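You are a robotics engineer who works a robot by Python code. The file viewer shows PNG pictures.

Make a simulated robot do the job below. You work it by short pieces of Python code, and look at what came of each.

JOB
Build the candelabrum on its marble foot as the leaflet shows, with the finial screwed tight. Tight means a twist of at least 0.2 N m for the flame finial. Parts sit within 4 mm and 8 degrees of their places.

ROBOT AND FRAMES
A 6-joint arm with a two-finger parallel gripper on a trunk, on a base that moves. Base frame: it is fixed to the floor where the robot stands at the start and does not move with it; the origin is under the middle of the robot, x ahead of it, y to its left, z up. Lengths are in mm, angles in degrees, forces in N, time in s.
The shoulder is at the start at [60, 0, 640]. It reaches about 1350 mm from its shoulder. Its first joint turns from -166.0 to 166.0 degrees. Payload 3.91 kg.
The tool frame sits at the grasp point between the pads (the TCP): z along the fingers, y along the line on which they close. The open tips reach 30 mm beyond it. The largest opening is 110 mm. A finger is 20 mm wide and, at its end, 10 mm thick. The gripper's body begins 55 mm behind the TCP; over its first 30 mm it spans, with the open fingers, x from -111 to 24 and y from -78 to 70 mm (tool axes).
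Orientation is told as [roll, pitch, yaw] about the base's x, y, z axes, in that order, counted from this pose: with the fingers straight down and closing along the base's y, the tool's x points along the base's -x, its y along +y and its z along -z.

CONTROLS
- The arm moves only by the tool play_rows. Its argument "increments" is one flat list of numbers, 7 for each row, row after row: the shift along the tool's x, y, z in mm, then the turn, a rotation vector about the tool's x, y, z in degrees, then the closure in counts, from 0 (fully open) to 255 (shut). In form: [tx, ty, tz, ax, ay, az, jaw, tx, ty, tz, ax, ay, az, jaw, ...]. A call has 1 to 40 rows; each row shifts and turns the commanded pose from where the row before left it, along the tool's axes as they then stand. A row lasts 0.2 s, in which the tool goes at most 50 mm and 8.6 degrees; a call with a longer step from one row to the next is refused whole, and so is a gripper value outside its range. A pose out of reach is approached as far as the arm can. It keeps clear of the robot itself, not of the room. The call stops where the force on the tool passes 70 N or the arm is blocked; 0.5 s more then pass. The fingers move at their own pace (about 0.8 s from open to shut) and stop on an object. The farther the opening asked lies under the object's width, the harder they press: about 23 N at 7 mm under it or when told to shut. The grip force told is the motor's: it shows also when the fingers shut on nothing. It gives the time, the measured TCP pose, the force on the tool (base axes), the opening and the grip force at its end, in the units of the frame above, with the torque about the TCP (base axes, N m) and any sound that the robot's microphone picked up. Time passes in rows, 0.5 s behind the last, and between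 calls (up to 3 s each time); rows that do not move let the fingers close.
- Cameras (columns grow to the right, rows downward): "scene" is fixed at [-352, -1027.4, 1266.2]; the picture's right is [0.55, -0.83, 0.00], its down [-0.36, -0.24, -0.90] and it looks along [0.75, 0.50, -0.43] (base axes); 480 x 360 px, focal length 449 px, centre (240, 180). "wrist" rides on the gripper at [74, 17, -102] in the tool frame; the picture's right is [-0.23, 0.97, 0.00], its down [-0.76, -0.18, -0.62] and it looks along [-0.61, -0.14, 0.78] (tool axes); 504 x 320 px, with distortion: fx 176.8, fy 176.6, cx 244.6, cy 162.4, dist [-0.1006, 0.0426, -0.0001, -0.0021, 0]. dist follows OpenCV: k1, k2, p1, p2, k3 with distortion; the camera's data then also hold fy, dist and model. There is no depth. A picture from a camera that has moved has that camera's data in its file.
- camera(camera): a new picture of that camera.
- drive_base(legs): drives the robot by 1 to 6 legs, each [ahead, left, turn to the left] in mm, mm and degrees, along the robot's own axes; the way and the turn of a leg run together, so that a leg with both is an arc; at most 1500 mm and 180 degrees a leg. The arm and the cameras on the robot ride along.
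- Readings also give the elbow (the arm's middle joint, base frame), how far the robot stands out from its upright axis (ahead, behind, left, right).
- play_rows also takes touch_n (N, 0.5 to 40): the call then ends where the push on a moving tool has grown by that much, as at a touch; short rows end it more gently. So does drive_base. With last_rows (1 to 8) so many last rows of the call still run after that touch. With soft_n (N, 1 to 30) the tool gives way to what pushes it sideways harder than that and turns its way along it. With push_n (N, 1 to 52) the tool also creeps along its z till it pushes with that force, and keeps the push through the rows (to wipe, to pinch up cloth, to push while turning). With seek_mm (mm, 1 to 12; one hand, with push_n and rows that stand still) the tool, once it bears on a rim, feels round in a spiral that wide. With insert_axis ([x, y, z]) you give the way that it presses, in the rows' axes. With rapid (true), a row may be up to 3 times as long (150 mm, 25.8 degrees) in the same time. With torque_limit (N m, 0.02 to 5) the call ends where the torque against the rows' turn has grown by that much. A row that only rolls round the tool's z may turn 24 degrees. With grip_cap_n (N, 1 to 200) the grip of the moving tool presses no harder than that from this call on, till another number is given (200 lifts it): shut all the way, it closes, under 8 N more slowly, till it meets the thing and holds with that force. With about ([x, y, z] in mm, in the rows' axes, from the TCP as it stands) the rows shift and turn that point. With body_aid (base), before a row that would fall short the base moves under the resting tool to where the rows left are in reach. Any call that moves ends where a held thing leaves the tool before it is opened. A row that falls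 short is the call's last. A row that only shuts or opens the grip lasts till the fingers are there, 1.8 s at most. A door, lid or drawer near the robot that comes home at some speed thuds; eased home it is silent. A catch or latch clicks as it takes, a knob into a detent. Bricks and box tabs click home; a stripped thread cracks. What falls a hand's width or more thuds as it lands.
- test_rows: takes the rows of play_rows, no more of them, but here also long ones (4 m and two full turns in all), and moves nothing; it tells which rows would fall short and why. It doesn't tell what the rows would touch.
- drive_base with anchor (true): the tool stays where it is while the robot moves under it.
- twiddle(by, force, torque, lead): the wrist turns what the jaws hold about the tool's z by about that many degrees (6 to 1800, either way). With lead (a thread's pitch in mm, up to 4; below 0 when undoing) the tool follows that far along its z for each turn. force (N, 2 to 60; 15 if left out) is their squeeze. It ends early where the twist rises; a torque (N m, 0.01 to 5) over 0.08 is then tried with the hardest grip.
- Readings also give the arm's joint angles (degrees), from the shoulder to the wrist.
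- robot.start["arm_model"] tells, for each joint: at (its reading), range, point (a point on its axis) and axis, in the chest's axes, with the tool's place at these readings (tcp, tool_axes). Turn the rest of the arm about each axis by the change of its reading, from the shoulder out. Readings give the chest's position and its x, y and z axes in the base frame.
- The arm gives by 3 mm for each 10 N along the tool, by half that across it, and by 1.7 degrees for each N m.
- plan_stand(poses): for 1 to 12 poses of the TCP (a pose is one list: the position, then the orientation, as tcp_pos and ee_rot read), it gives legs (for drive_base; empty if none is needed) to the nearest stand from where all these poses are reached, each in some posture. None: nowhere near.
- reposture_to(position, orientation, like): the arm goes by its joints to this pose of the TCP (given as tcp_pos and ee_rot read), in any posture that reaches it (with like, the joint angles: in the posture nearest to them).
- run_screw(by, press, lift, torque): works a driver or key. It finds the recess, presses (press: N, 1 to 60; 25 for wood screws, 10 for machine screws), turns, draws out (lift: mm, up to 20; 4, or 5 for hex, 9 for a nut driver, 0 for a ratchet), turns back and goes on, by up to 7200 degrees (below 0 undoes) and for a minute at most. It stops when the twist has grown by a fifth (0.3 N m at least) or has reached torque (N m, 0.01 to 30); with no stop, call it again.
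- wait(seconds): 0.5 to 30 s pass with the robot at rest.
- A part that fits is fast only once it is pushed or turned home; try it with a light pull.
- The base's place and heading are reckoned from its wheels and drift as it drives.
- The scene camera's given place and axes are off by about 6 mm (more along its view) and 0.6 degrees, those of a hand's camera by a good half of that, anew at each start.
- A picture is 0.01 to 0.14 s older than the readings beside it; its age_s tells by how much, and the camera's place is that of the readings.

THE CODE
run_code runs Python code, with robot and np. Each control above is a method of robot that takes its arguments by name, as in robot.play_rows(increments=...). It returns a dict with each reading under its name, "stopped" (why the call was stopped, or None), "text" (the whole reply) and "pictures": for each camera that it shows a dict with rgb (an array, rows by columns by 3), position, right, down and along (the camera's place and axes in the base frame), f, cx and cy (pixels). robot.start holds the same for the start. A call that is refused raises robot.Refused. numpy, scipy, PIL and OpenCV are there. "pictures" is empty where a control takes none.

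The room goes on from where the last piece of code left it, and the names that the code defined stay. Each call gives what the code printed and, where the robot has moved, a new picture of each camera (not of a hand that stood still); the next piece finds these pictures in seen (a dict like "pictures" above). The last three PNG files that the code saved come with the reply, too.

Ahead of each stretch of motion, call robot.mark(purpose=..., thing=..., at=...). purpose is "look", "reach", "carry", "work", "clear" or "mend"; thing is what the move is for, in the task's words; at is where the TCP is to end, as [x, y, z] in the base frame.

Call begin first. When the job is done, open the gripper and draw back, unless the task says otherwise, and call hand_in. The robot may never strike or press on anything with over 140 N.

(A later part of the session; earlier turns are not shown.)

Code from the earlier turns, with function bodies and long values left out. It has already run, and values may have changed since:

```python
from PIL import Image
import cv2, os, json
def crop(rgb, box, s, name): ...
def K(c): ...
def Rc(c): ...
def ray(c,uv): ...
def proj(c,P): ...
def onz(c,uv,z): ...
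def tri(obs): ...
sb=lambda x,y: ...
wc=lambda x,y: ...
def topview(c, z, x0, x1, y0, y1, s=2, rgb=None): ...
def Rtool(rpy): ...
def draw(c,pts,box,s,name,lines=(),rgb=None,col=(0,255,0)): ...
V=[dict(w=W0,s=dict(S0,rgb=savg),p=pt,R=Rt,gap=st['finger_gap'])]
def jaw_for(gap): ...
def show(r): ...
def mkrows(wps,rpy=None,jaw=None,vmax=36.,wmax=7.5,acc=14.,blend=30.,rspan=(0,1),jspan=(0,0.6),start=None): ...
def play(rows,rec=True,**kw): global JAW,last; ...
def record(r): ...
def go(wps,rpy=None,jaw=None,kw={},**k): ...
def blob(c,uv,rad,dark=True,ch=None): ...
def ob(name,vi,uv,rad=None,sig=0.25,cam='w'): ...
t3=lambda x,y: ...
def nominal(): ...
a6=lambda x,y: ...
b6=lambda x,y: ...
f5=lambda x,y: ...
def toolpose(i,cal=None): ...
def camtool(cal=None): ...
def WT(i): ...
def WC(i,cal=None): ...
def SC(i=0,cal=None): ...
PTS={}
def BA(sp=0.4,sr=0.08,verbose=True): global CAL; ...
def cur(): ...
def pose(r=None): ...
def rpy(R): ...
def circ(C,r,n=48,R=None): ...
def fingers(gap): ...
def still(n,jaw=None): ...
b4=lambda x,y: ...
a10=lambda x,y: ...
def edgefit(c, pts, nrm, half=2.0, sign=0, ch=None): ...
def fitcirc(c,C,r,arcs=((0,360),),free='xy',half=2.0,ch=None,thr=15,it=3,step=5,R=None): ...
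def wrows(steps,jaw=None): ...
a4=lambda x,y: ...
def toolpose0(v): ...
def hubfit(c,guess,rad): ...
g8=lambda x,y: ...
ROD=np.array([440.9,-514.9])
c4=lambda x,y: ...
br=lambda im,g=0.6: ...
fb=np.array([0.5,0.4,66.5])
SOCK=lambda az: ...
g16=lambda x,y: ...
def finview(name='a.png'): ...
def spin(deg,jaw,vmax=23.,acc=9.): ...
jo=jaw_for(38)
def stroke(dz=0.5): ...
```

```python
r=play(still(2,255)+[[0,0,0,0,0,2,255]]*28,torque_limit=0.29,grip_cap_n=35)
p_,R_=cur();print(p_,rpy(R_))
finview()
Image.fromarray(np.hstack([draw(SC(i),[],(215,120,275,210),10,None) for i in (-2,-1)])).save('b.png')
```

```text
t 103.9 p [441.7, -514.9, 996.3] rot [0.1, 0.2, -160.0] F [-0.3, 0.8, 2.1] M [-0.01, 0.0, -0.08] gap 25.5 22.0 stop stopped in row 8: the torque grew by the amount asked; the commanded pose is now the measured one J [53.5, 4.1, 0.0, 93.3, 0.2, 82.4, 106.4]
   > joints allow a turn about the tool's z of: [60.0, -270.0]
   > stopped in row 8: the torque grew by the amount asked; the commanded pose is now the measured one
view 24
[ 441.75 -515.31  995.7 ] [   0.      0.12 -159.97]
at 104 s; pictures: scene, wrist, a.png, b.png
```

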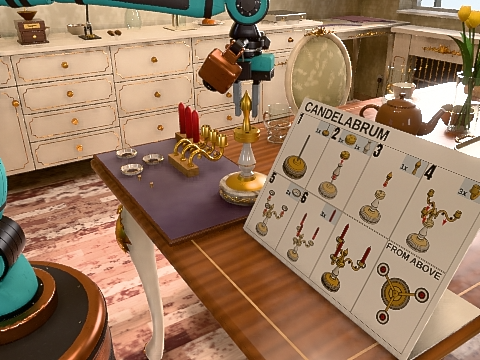

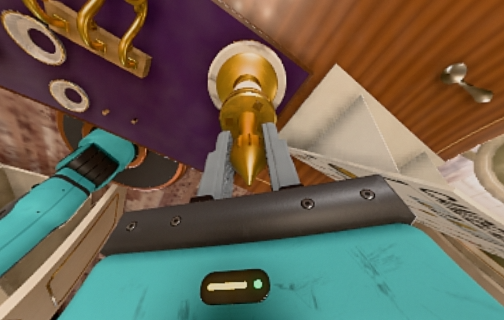

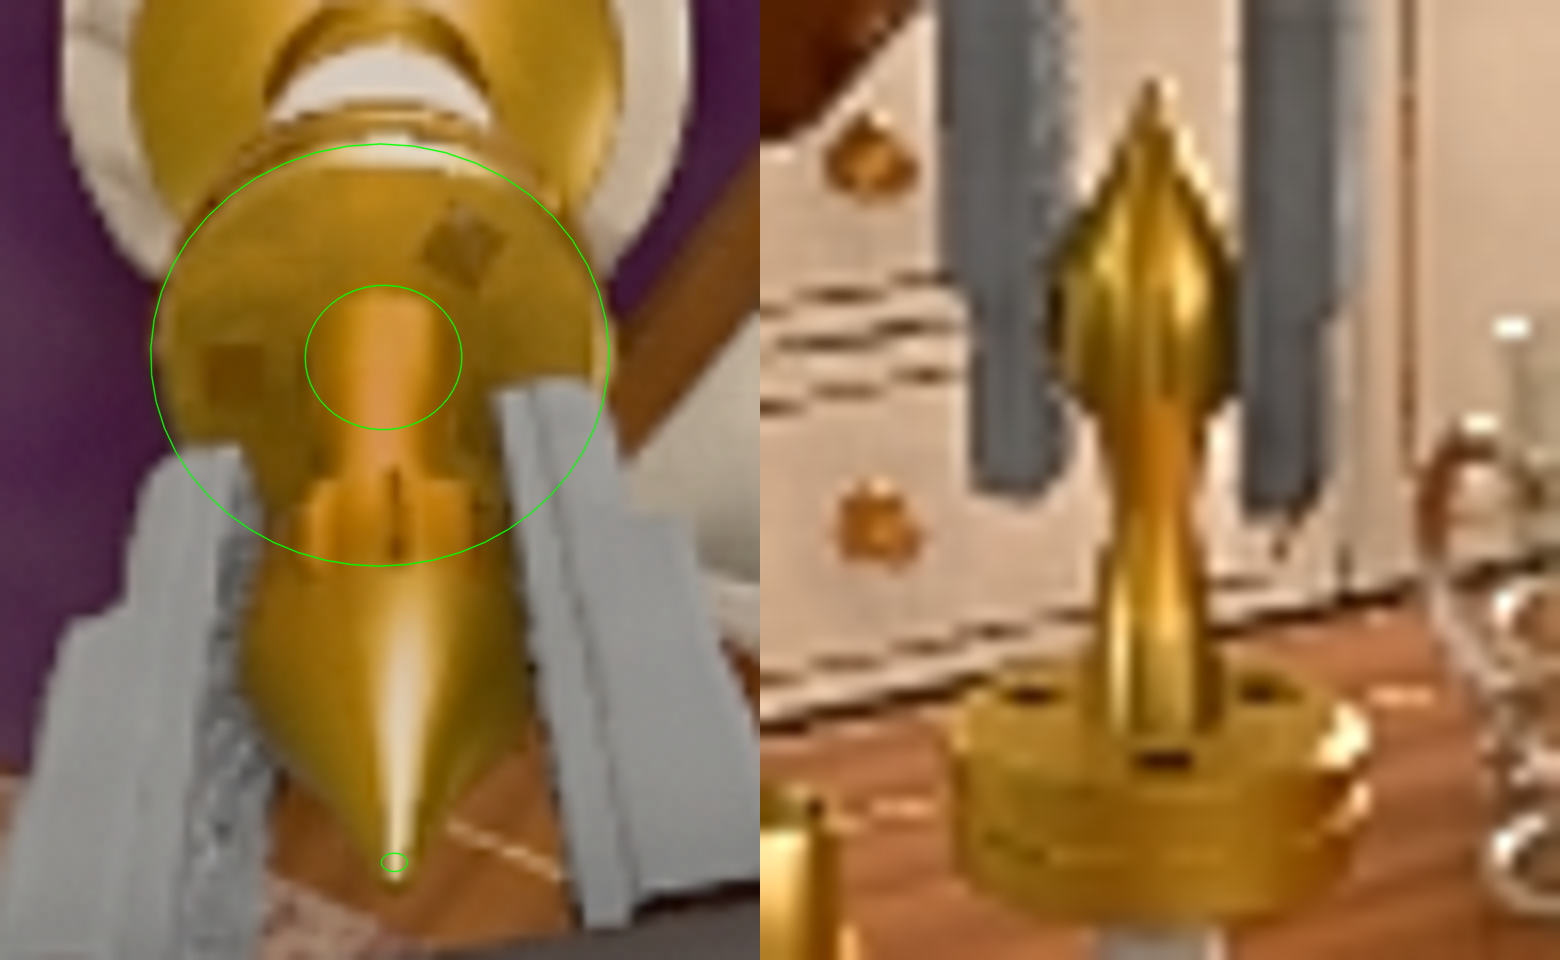

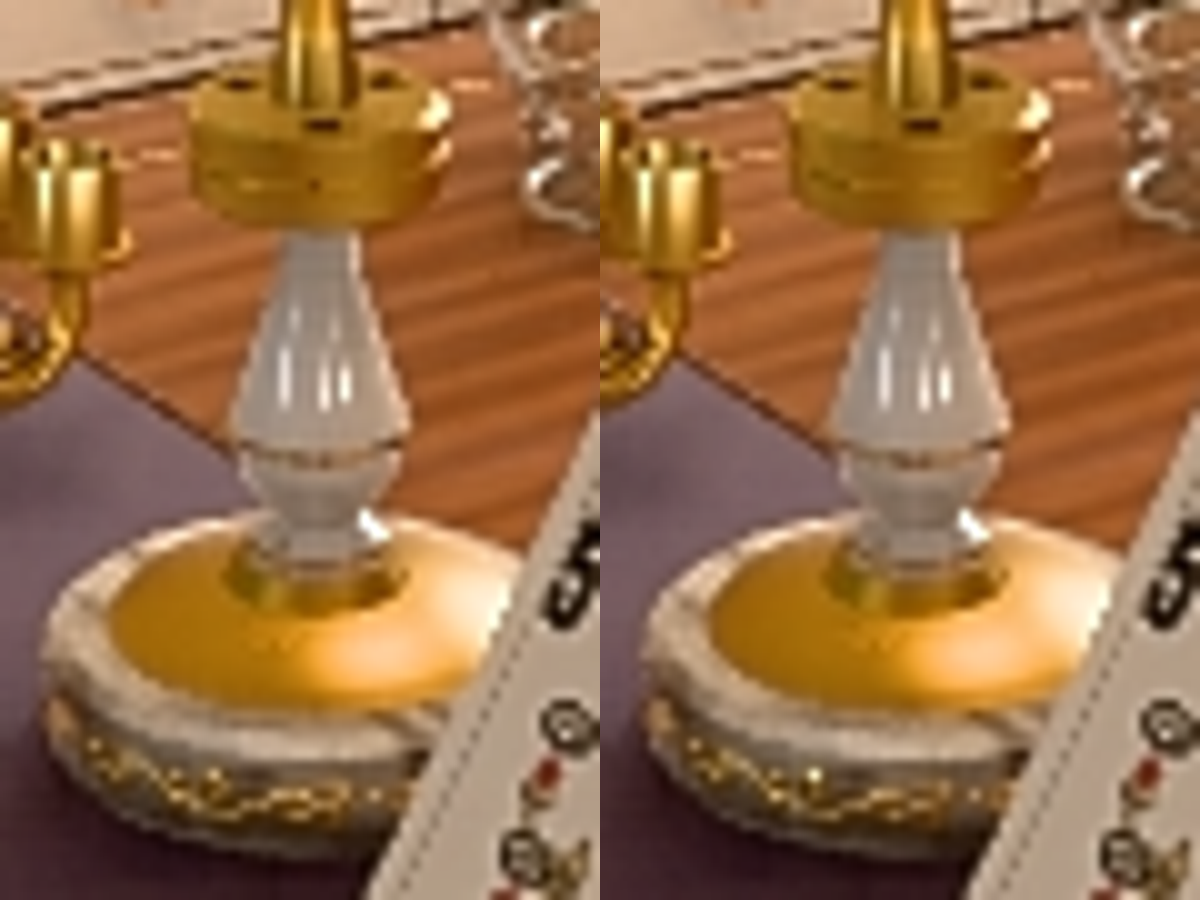

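```python
r=play([[0,0,0,0,0,.8,255]]*3+still(3,255))
print(r['text'])
```

```text
t 105.2 p [441.9, -514.9, 996.3] rot [-0.2, -0.1, -161.8] F [-2.7, 0.9, 0.9] M [-0.06, -0.05, 0.28] gap 25.5 21.9 stop None J [53.5, 4.2, 0.0, 93.2, 0.1, 82.6, 108.2]
   > mean force: [-2.62, 0.37, 0.32]
   > joints allow a turn about the tool's z of: [60.0, -280.0]
view 25
time_s: 105.2
tcp_pos: [441.9, -514.9, 996.3]
ee_rot: [-0.2, -0.1, -161.8]
contact_force: [-2.7, 0.9, 0.9]
mean force: [-2.62, 0.37, 0.32]
moment: [-0.06, -0.05, 0.28]
finger_gap: 25.5
finger_force: 21.9
joint angles: [53.5, 4.2, 0.0, 93.2, 0.1, 82.6, 108.2]
elbow: [110.8, -72.2, 1226.9]
joints allow a turn about the tool's z of: [60.0, -280.0]
robot x, y, heading: [1.3, -0.2, 0.0]
stands out: [542.0, 305.0, 305.0, 576.0]
chest position: [61.4, -1.7, 639.0]
chest axes: [[1.0, 0.0, -0.0022], [0.0, 1.0, 0.0019], [0.0022, -0.0019, 1.0]]
at 105 s; pictures: scene, wrist
```

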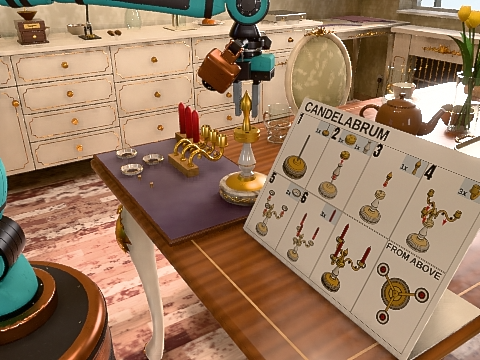

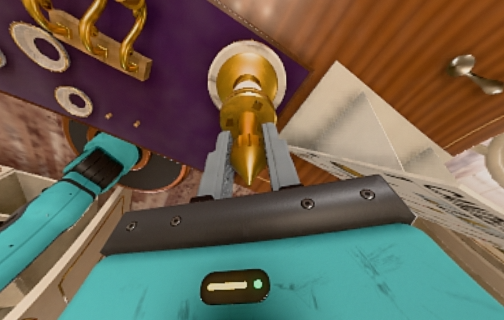

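```python
print([robot.wait(seconds=0.5)['moment'][2] for i in range(2)])
# cups: circle fits in the closer views
for n in ('cup1','cup2','cup3'):
    for i in (3,4,5,6,7,8,9,10,13,14,19,22):
        q=proj(WC(i),PTS[n]); d=(PTS[n]-WC(i)['position'])@WC(i)['along']
        if not(15<q[0]<485 and 10<q[1]<200) or d<30: continue
        if n=='cup3' and i in (3,4): continue
        x,s,k=fitcirc(WC(i),PTS[n],10.5,free='xyr',ch=(1,1,0),half=2.5)
        print(n,i,q,x,s,k)
def planeview(c,o,d,u0,u1,z0,z1,s=6):
    U,Z=np.meshgrid(np.arange(u0,u1,1/s),np.arange(z1,z0,-1/s))
    P=np.c_[o[0]+U.ravel()*d[0],o[1]+U.ravel()*d[1],Z.ravel()]
    uv=proj(c,P).reshape(U.shape+(2,)).astype(np.float32)
    im=cv2.remap(c['rgb'],uv[...,0]-.5,uv[...,1]-.5,cv2.INTER_CUBIC)
    for u in range(int(np.ceil(u0/10))*10,int(u1),10):
        for z in range(int(np.ceil(z0/10))*10,int(z1),10): cv2.circle(im,(int((u-u0)*s),int((z1-z)*s)),2 if (u%50==0 and z%50==0) else 1,(0,255,255),-1)
    return im
dirv=lambda a:np.array([np.cos(np.radians(a)),np.sin(np.radians(a)),0])
d=dirv(-24.3)
Image.fromarray(np.vstack([np.hstack([planeview(SC(0),PTS['cup3'],d,-125,25,765,870),planeview(WC(4),PTS['cup1'],d,-125,25,765,870)]),np.hstack([planeview(WC(10),PTS['cup3'],d,-125,25,765,870),planeview(WC(8),PTS['cup2'],d,-125,25,765,870)])])).save('a.png')
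print([PTS[n] for n in ('cup1','cup2','cup3','rk1','rk2','rk3')])
```

```text
[0.22, 0.19]
cup1 3 [460.   151.32] [ 578.71 -290.19  857.39   10.47] 0.42 72
cup1 5 [364.86 126.42] [ 579.5  -289.23  857.39   10.3 ] 0.27 72
cup1 6 [407.52  88.1 ] [ 579.45 -290.36  857.39   10.87] 0.32 72
cup1 7 [423.2   92.34] [ 579.78 -289.61  857.39   10.77] 0.28 72
cup1 8 [469.16 105.63] [ 579.27 -290.53  857.39   10.96] 0.46 72
cup1 13 [478.39  51.72] [ 579.32 -290.66  857.39   11.19] 0.44 72
cup1 19 [ 77.16 119.24] [ 580.07 -291.47  857.39   10.69] 0.28 72
cup1 22 [ 75.03 118.97] [ 579.21 -290.27  857.39   10.45] 0.32 72
cup2 3 [413.72 176.36] [ 559.73 -330.66  857.67   10.43] 0.39 72
cup2 5 [342.54 126.16] [ 560.96 -330.99  857.67   10.59] 0.29 64
cup2 6 [379.02  91.78] [ 560.84 -331.26  857.67   10.62] 0.26 72
cup2 7 [391.16  96.62] [ 561.46 -330.78  857.67   10.57] 0.24 72
cup2 8 [423.91 111.96] [ 560.55 -331.54  857.67   10.85] 0.3 72
cup2 9 [437.74 117.11] [ 560.69 -331.39  857.67   10.95] 0.39 72
cup2 10 [458.41 125.63] [ 560.75 -330.79  857.67   10.99] 0.51 72
cup2 13 [423.58  70.24] [ 560.9  -331.65  857.67   11.04] 0.32 72
cup2 14 [462.14  78.23] [ 560.93 -331.51  857.67   11.07] 0.45 72
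cup2 19 [101.2  112.47] [ 561.66 -332.46  857.67   10.6 ] 0.24 72
cup2 22 [ 99.41 112.3 ] [ 560.12 -331.36  857.67   10.64] 0.21 72
cup3 5 [319.92 126.09] [ 542.5  -371.53  858.2    10.25] 0.41 70
cup3 6 [352.06  95.11] [ 542.41 -372.4   858.2    10.4 ] 0.2 72
cup3 7 [361.59 100.31] [ 542.48 -372.03  858.2    10.72] 0.23 72
cup3 8 [386.46 116.78] [ 542.04 -372.62  858.2    10.76] 0.25 72
cup3 9 [396.6  122.45] [ 541.78 -372.68  858.2    10.86] 0.29 72
cup3 10 [410.48 131.68] [ 541.94 -372.09  858.2    10.94] 0.41 72
cup3 13 [383.17  82.92] [ 542.14 -372.93  858.2    10.98] 0.22 72
cup3 14 [407.71  94.66] [ 542.38 -372.66  858.2    10.93] 0.28 72
cup3 19 [125.92 105.07] [ 542.78 -373.66  858.2    10.85] 0.17 72
cup3 22 [124.46 104.97] [ 541.55 -372.67  858.2    10.89] 0.27 72
[array([ 578.63, -289.25,  857.39]), array([ 559.82, -330.62,  857.67]), array([ 541.46, -371.57,  858.2 ]), array([ 482.52, -228.87,  789.69]), array([ 432.49, -340.35,  791.2 ]), array([ 512.47, -241.92,  790.64])]
at 106 s; pictures: scene, wrist, a.png
```

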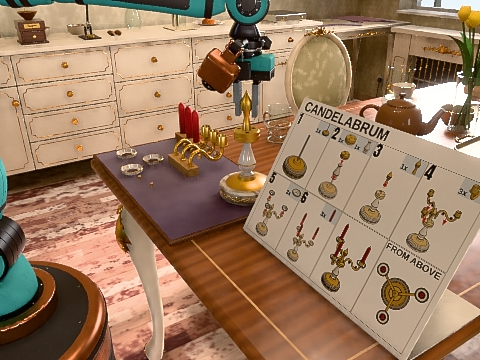

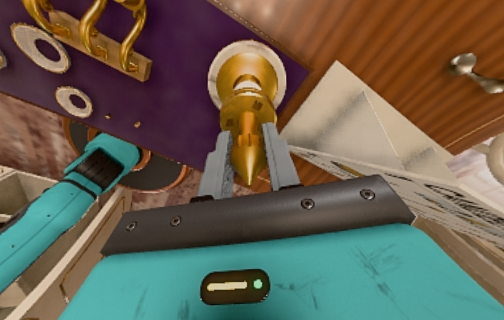

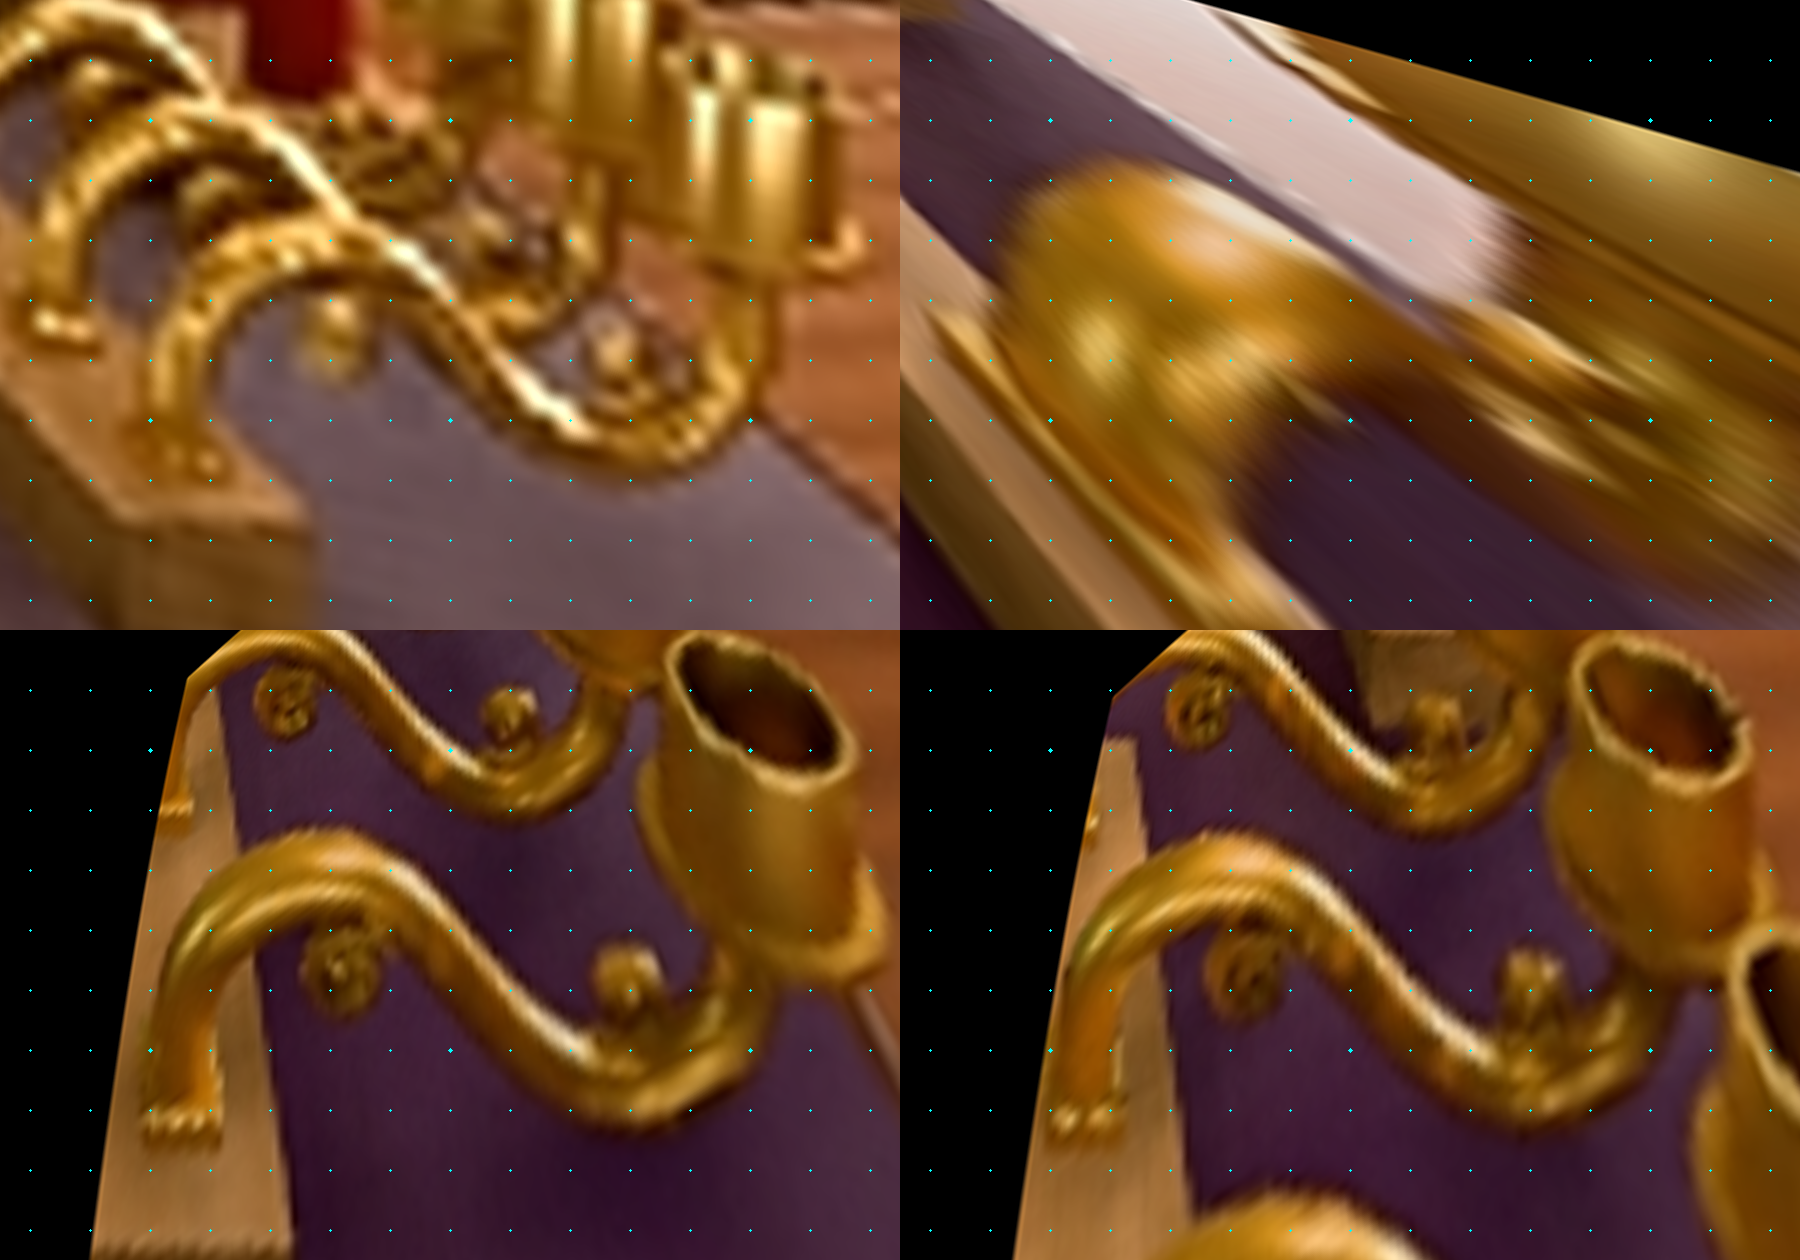

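```python
rr=robot.wait(seconds=0.5); last=rr; record(rr); show(rr)
def polar(i,z,r0,r1,C=None):
    C=ROD if C is None else C
    A_,R_=np.meshgrid(np.radians(np.arange(-110,130,.2)),np.arange(r0,r1,.2))
    P=np.c_[C[0]+(R_*np.cos(A_)).ravel(),C[1]+(R_*np.sin(A_)).ravel(),np.full(A_.size,z)]
    c=WC(i);uv=proj(c,P).reshape(A_.shape+(2,)).astype(np.float32)
    im=cv2.remap(c['rgb'],uv[...,0]-.5,uv[...,1]-.5,cv2.INTER_CUBIC); im[:4,::50]=(0,255,255); return im
Image.fromarray(np.vstack([polar(i,931.5,10,28) for i in (22,23,24,25,26)]+[polar(i,797,48,68) for i in (22,23,24,25,26)])).save('a.png')
Image.fromarray(np.hstack([draw(WC(i),[],(228,120,270,160),10,None) for i in (23,24,25,26)])).save('b.png')
Image.fromarray(np.vstack([draw(SC(i),[],(215,185,265,208),14,None) for i in (22,24,26)])).save('c.png')
```

```text
view 26
t 106.7 p [441.9, -514.9, 996.3] rot [-0.2, -0.1, -161.9] F [-1.3, 1.3, -1.1] M [-0.01, 0.0, 0.15] gap 25.5 21.5 stop None J [53.5, 4.2, 0.0, 93.2, 0.1, 82.6, 108.5]
   > mean force: [-2.34, 1.31, 0.4]
at 107 s; pictures: scene, wrist, a.png, b.png, c.png
```

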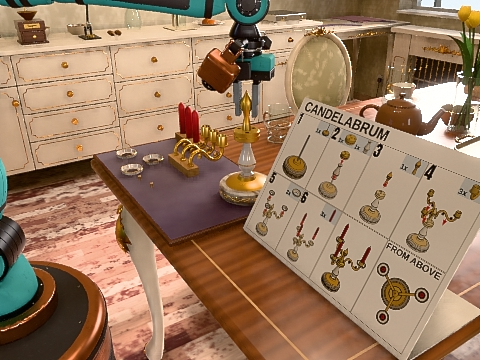

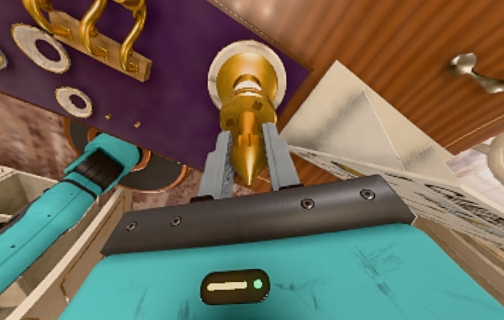

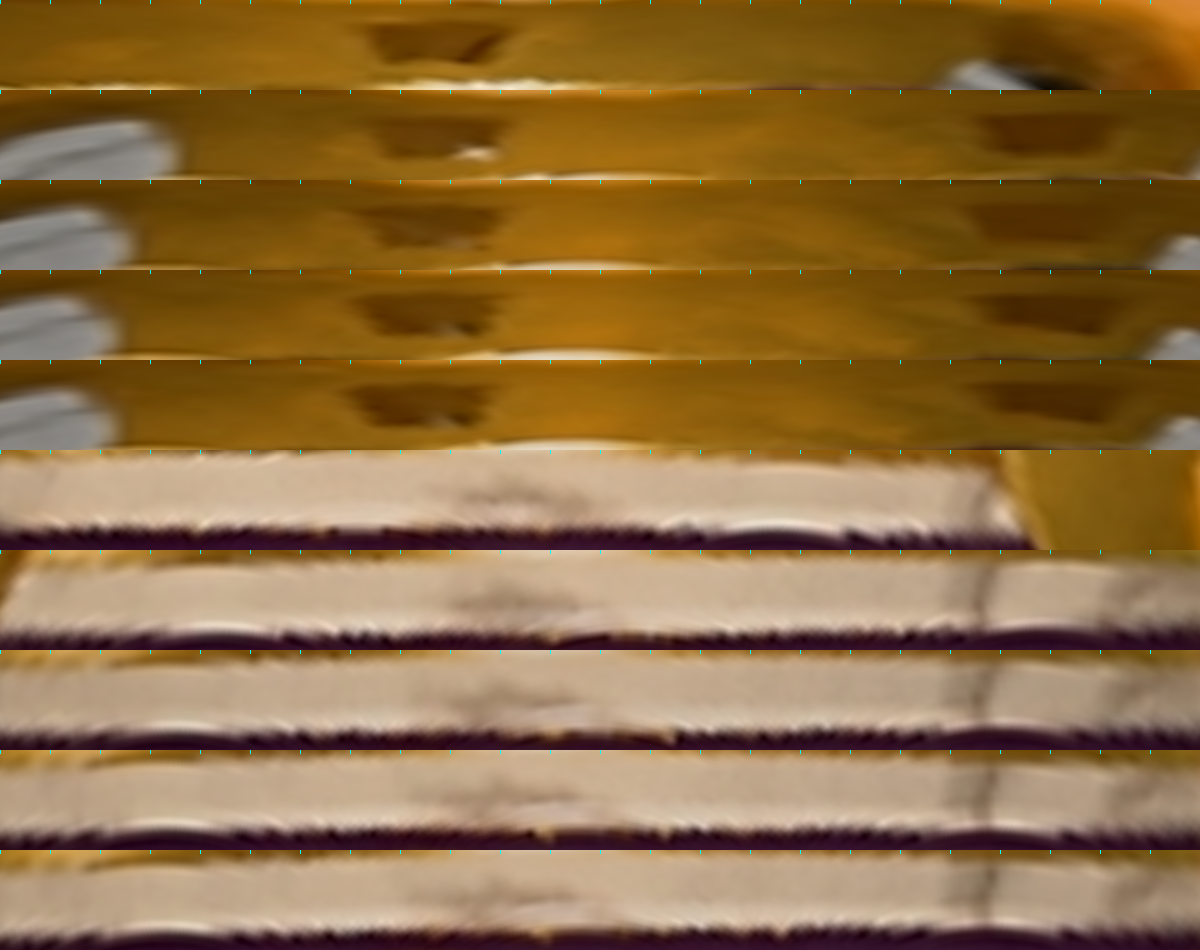

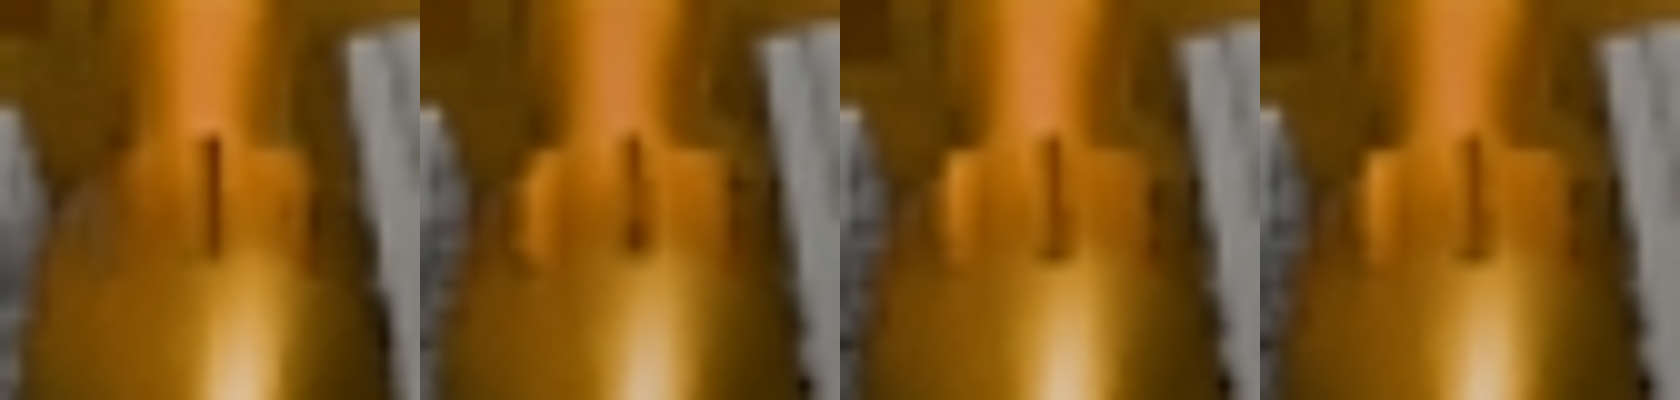

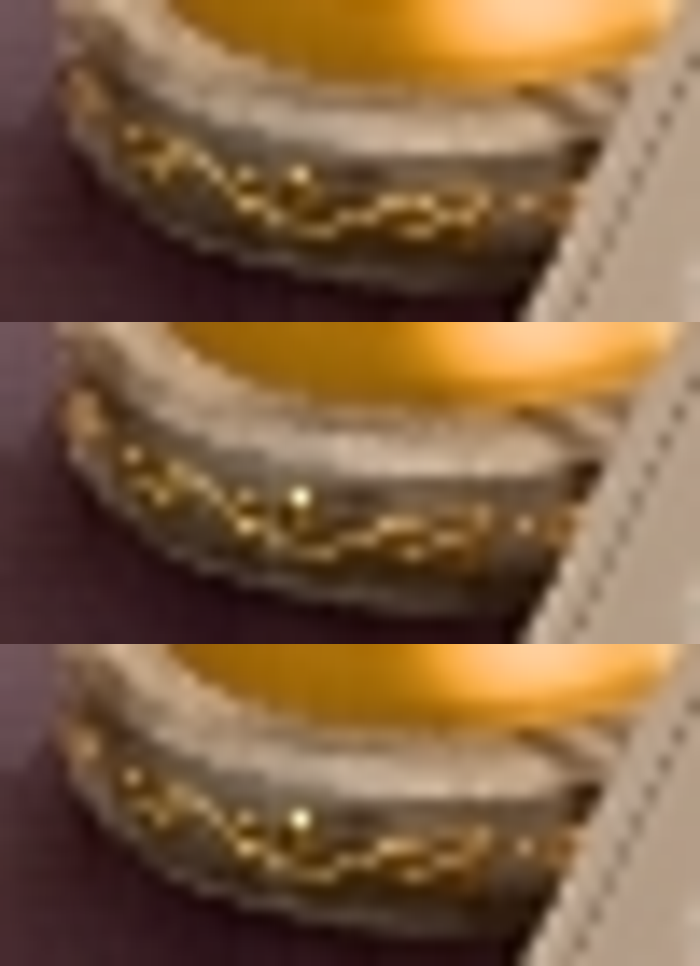

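```python
r=play([[0,0,0,0,0,1,255]]*14,torque_limit=0.25)
Image.fromarray(np.vstack([polar(i,931.5,10,28) for i in (26,27)]+[polar(i,797,48,68) for i in (26,27)])).save('a.png')
Image.fromarray(np.hstack([draw(WC(i),[],(228,120,270,160),10,None) for i in (26,27)])).save('b.png')
```

```text
t 111.9 p [442.1, -515.1, 996.3] rot [0.0, -0.1, -175.6] F [1.9, -0.7, 2.4] M [-0.05, -0.04, 0.26] gap 26.5 22.9 stop None J [53.5, 4.1, 0.0, 93.2, 0.0, 82.5, 122.1]
   > joints allow a turn about the tool's z of: [50.0, -290.0]
view 27
at 112 s; pictures: scene, wrist, a.png, b.png
```

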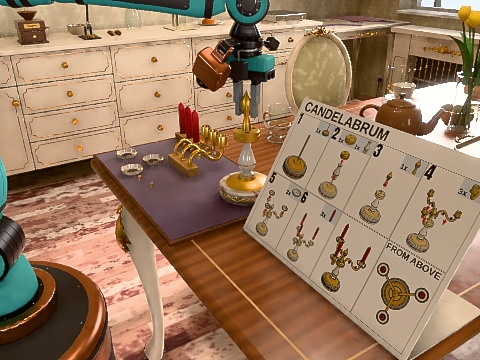

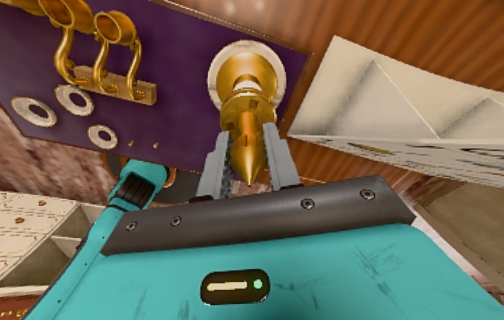

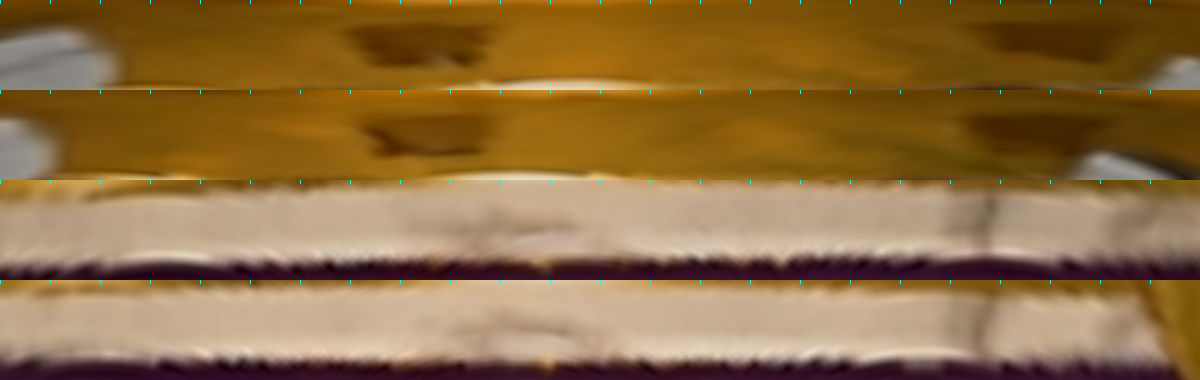

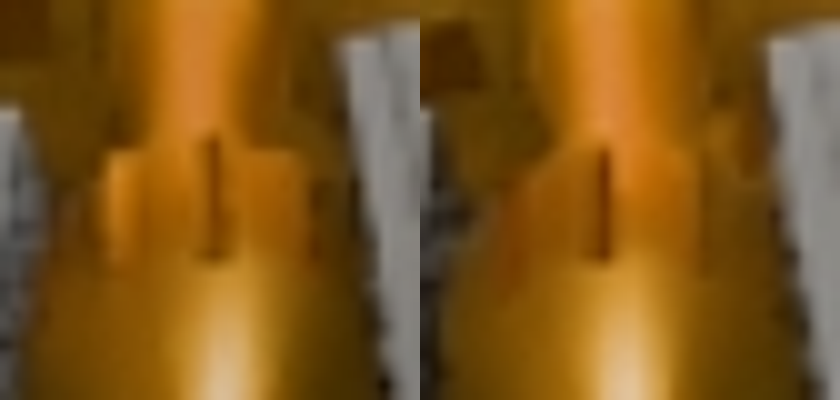

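```python
CUP={1:np.array([579.3,-290.2,857.8]),2:np.array([560.7,-331.3,857.8]),3:np.array([542.1,-372.4,857.8])}
d=dirv(-24.3)
G=CUP[3]-68*d
robot.mark(purpose='clear',thing='flame finial',at=[441,-515,1060])
st_=cur()
play(still(1,jaw_for(48)),rec=False)
robot.mark(purpose='reach',thing='first arm',at=[G[0],G[1],838])
mkrows.dyaw=-24.3-rpy(st_[1])[2]
r=go([[441.5,-515,1080],[G[0],G[1],1030],[G[0],G[1],880]],[0,0,-24.3],jaw=jaw_for(34),jspan=(.5,1),rspan=(0.12,0.8),blend=[25,60],start=st_,wmax=8.3)
p_,R_=cur();print(p_,rpy(R_))
def sq(C,h,az,R=None):
    a=dirv(az);b=dirv(az+90); q=np.array([a+b,a-b,-a-b,-a+b,a+b])*h
    return np.array(C,float)+q
ARM=np.array([[-95,792],[-95,803],[-92,815],[-84,825],[-71,829.5],[-58,825],[-48,816],[-40,807],[-30,799],[-19,795.5],[-7,801],[-1,811],[0,828]])
def armlines(C,az=-24.3):
    d=dirv(az); o=np.r_[C[:2],C[2]-857.8]
    return [o+ARM[:,:1]*d+ARM[:,1:]*np.array([0,0,1]),circ(C,10.7),circ(C,13),circ(C-[0,0,28],19),sq(o-95*d+[0,0,792],6,az)]
L=armlines(CUP[3])+armlines(CUP[2])+armlines(CUP[1])
draw(WC(-1),[],(200,50,400,200),8,'a.png',L)
draw(SC(-1),[],(150,50,280,190),7,'b.png');
```

```text
t 112.9 p [442.1, -514.7, 996.3] rot [-0.1, -0.1, -176.2] F [-1.1, -0.1, -0.5] M [0.03, 0.0, 0.04] gap 47.5 0.1 stop None J [53.4, 4.1, 0.0, 93.2, -0.1, 82.6, 122.7]
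   > mean force: [0.16, 0.1, 0.45]
   > joints allow a turn about the tool's z of: [50.0, -290.0]
24 rows
t 118.3 p [481.6, -343.3, 881.9] rot [0.5, -0.3, -24.8] F [0.0, -0.4, -0.4] M [0.0, 0.02, 0.01] gap 34.7 0.1 stop None J [39.4, -3.4, 0.0, 113.6, 0.5, 69.4, -14.7]
   > joints allow a turn about the tool's z of: [180.0, -150.0]
view 28
[ 481.04 -343.12  881.24] [  0.42  -0.32 -24.82]
at 118 s; pictures: scene, wrist, a.png, b.png
```

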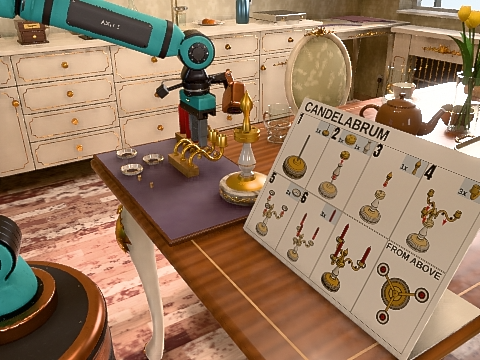

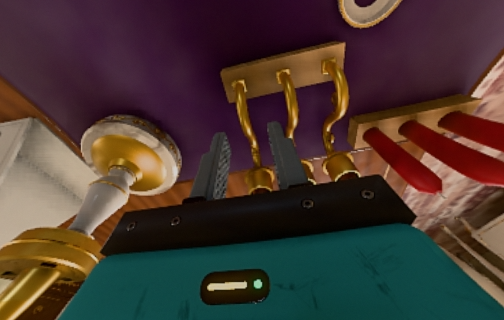

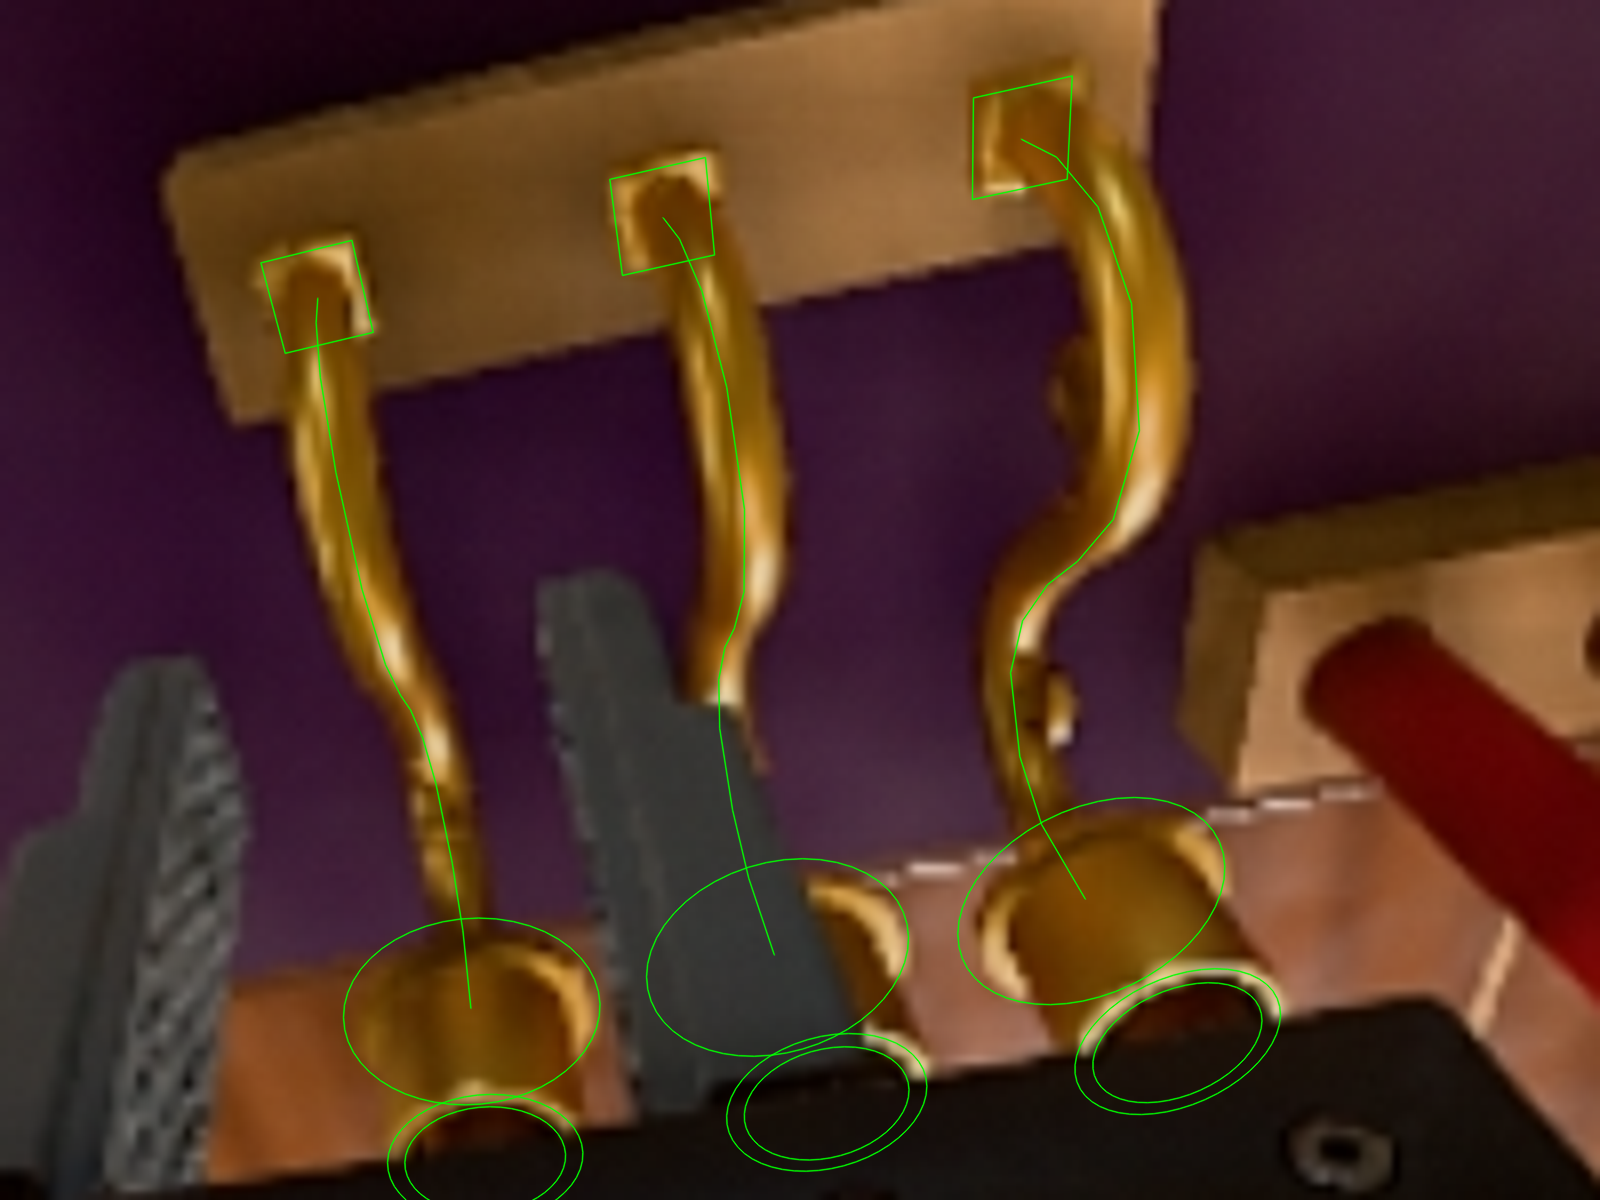

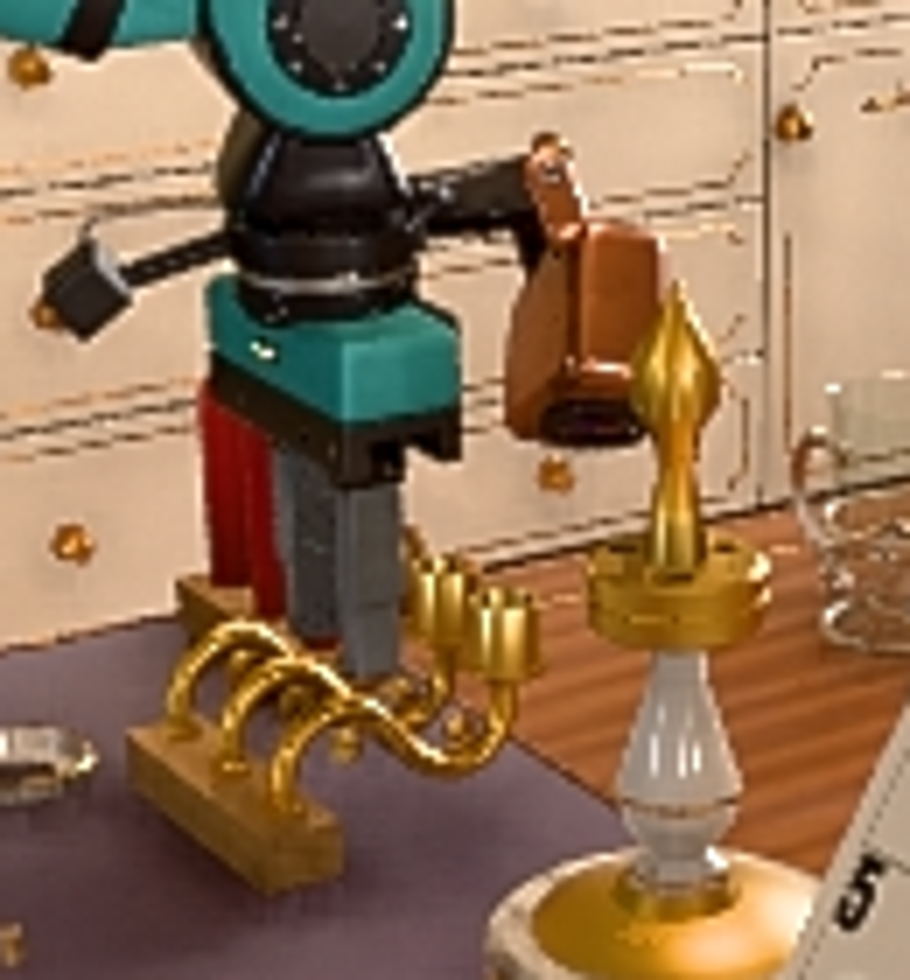

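```python
rows=mkrows([[480.0,-344.3,838.5]],[0.12,-0.08,-24.35],vmax=16,acc=8)+still(1)+still(1,255)
r=play(rows,grip_cap_n=200)
p_,R_=cur();print(p_,rpy(R_))
L=armlines(CUP[3])+armlines(CUP[2])+armlines(CUP[1])
draw(WC(-1),[],(200,60,400,210),8,'a.png',L)
draw(SC(-1),[],(160,100,240,185),12,'b.png',armlines(CUP[3]));
```

```text
t 120.1 p [480.5, -344.4, 839.1] rot [0.0, 0.2, -24.2] F [-0.3, 1.2, -0.4] M [-0.06, 0.0, 0.04] gap 9.3 22.9 stop None J [39.3, -2.0, 0.0, 117.0, 0.0, 65.1, -15.0]
   > mean force: [0.1, -0.06, -0.23]
   > joints allow a turn about the tool's z of: [180.0, -150.0]
view 29
[ 479.84 -343.91  837.88] [  0.     0.17 -24.3 ]
at 120 s; pictures: scene, wrist, a.png, b.png
```

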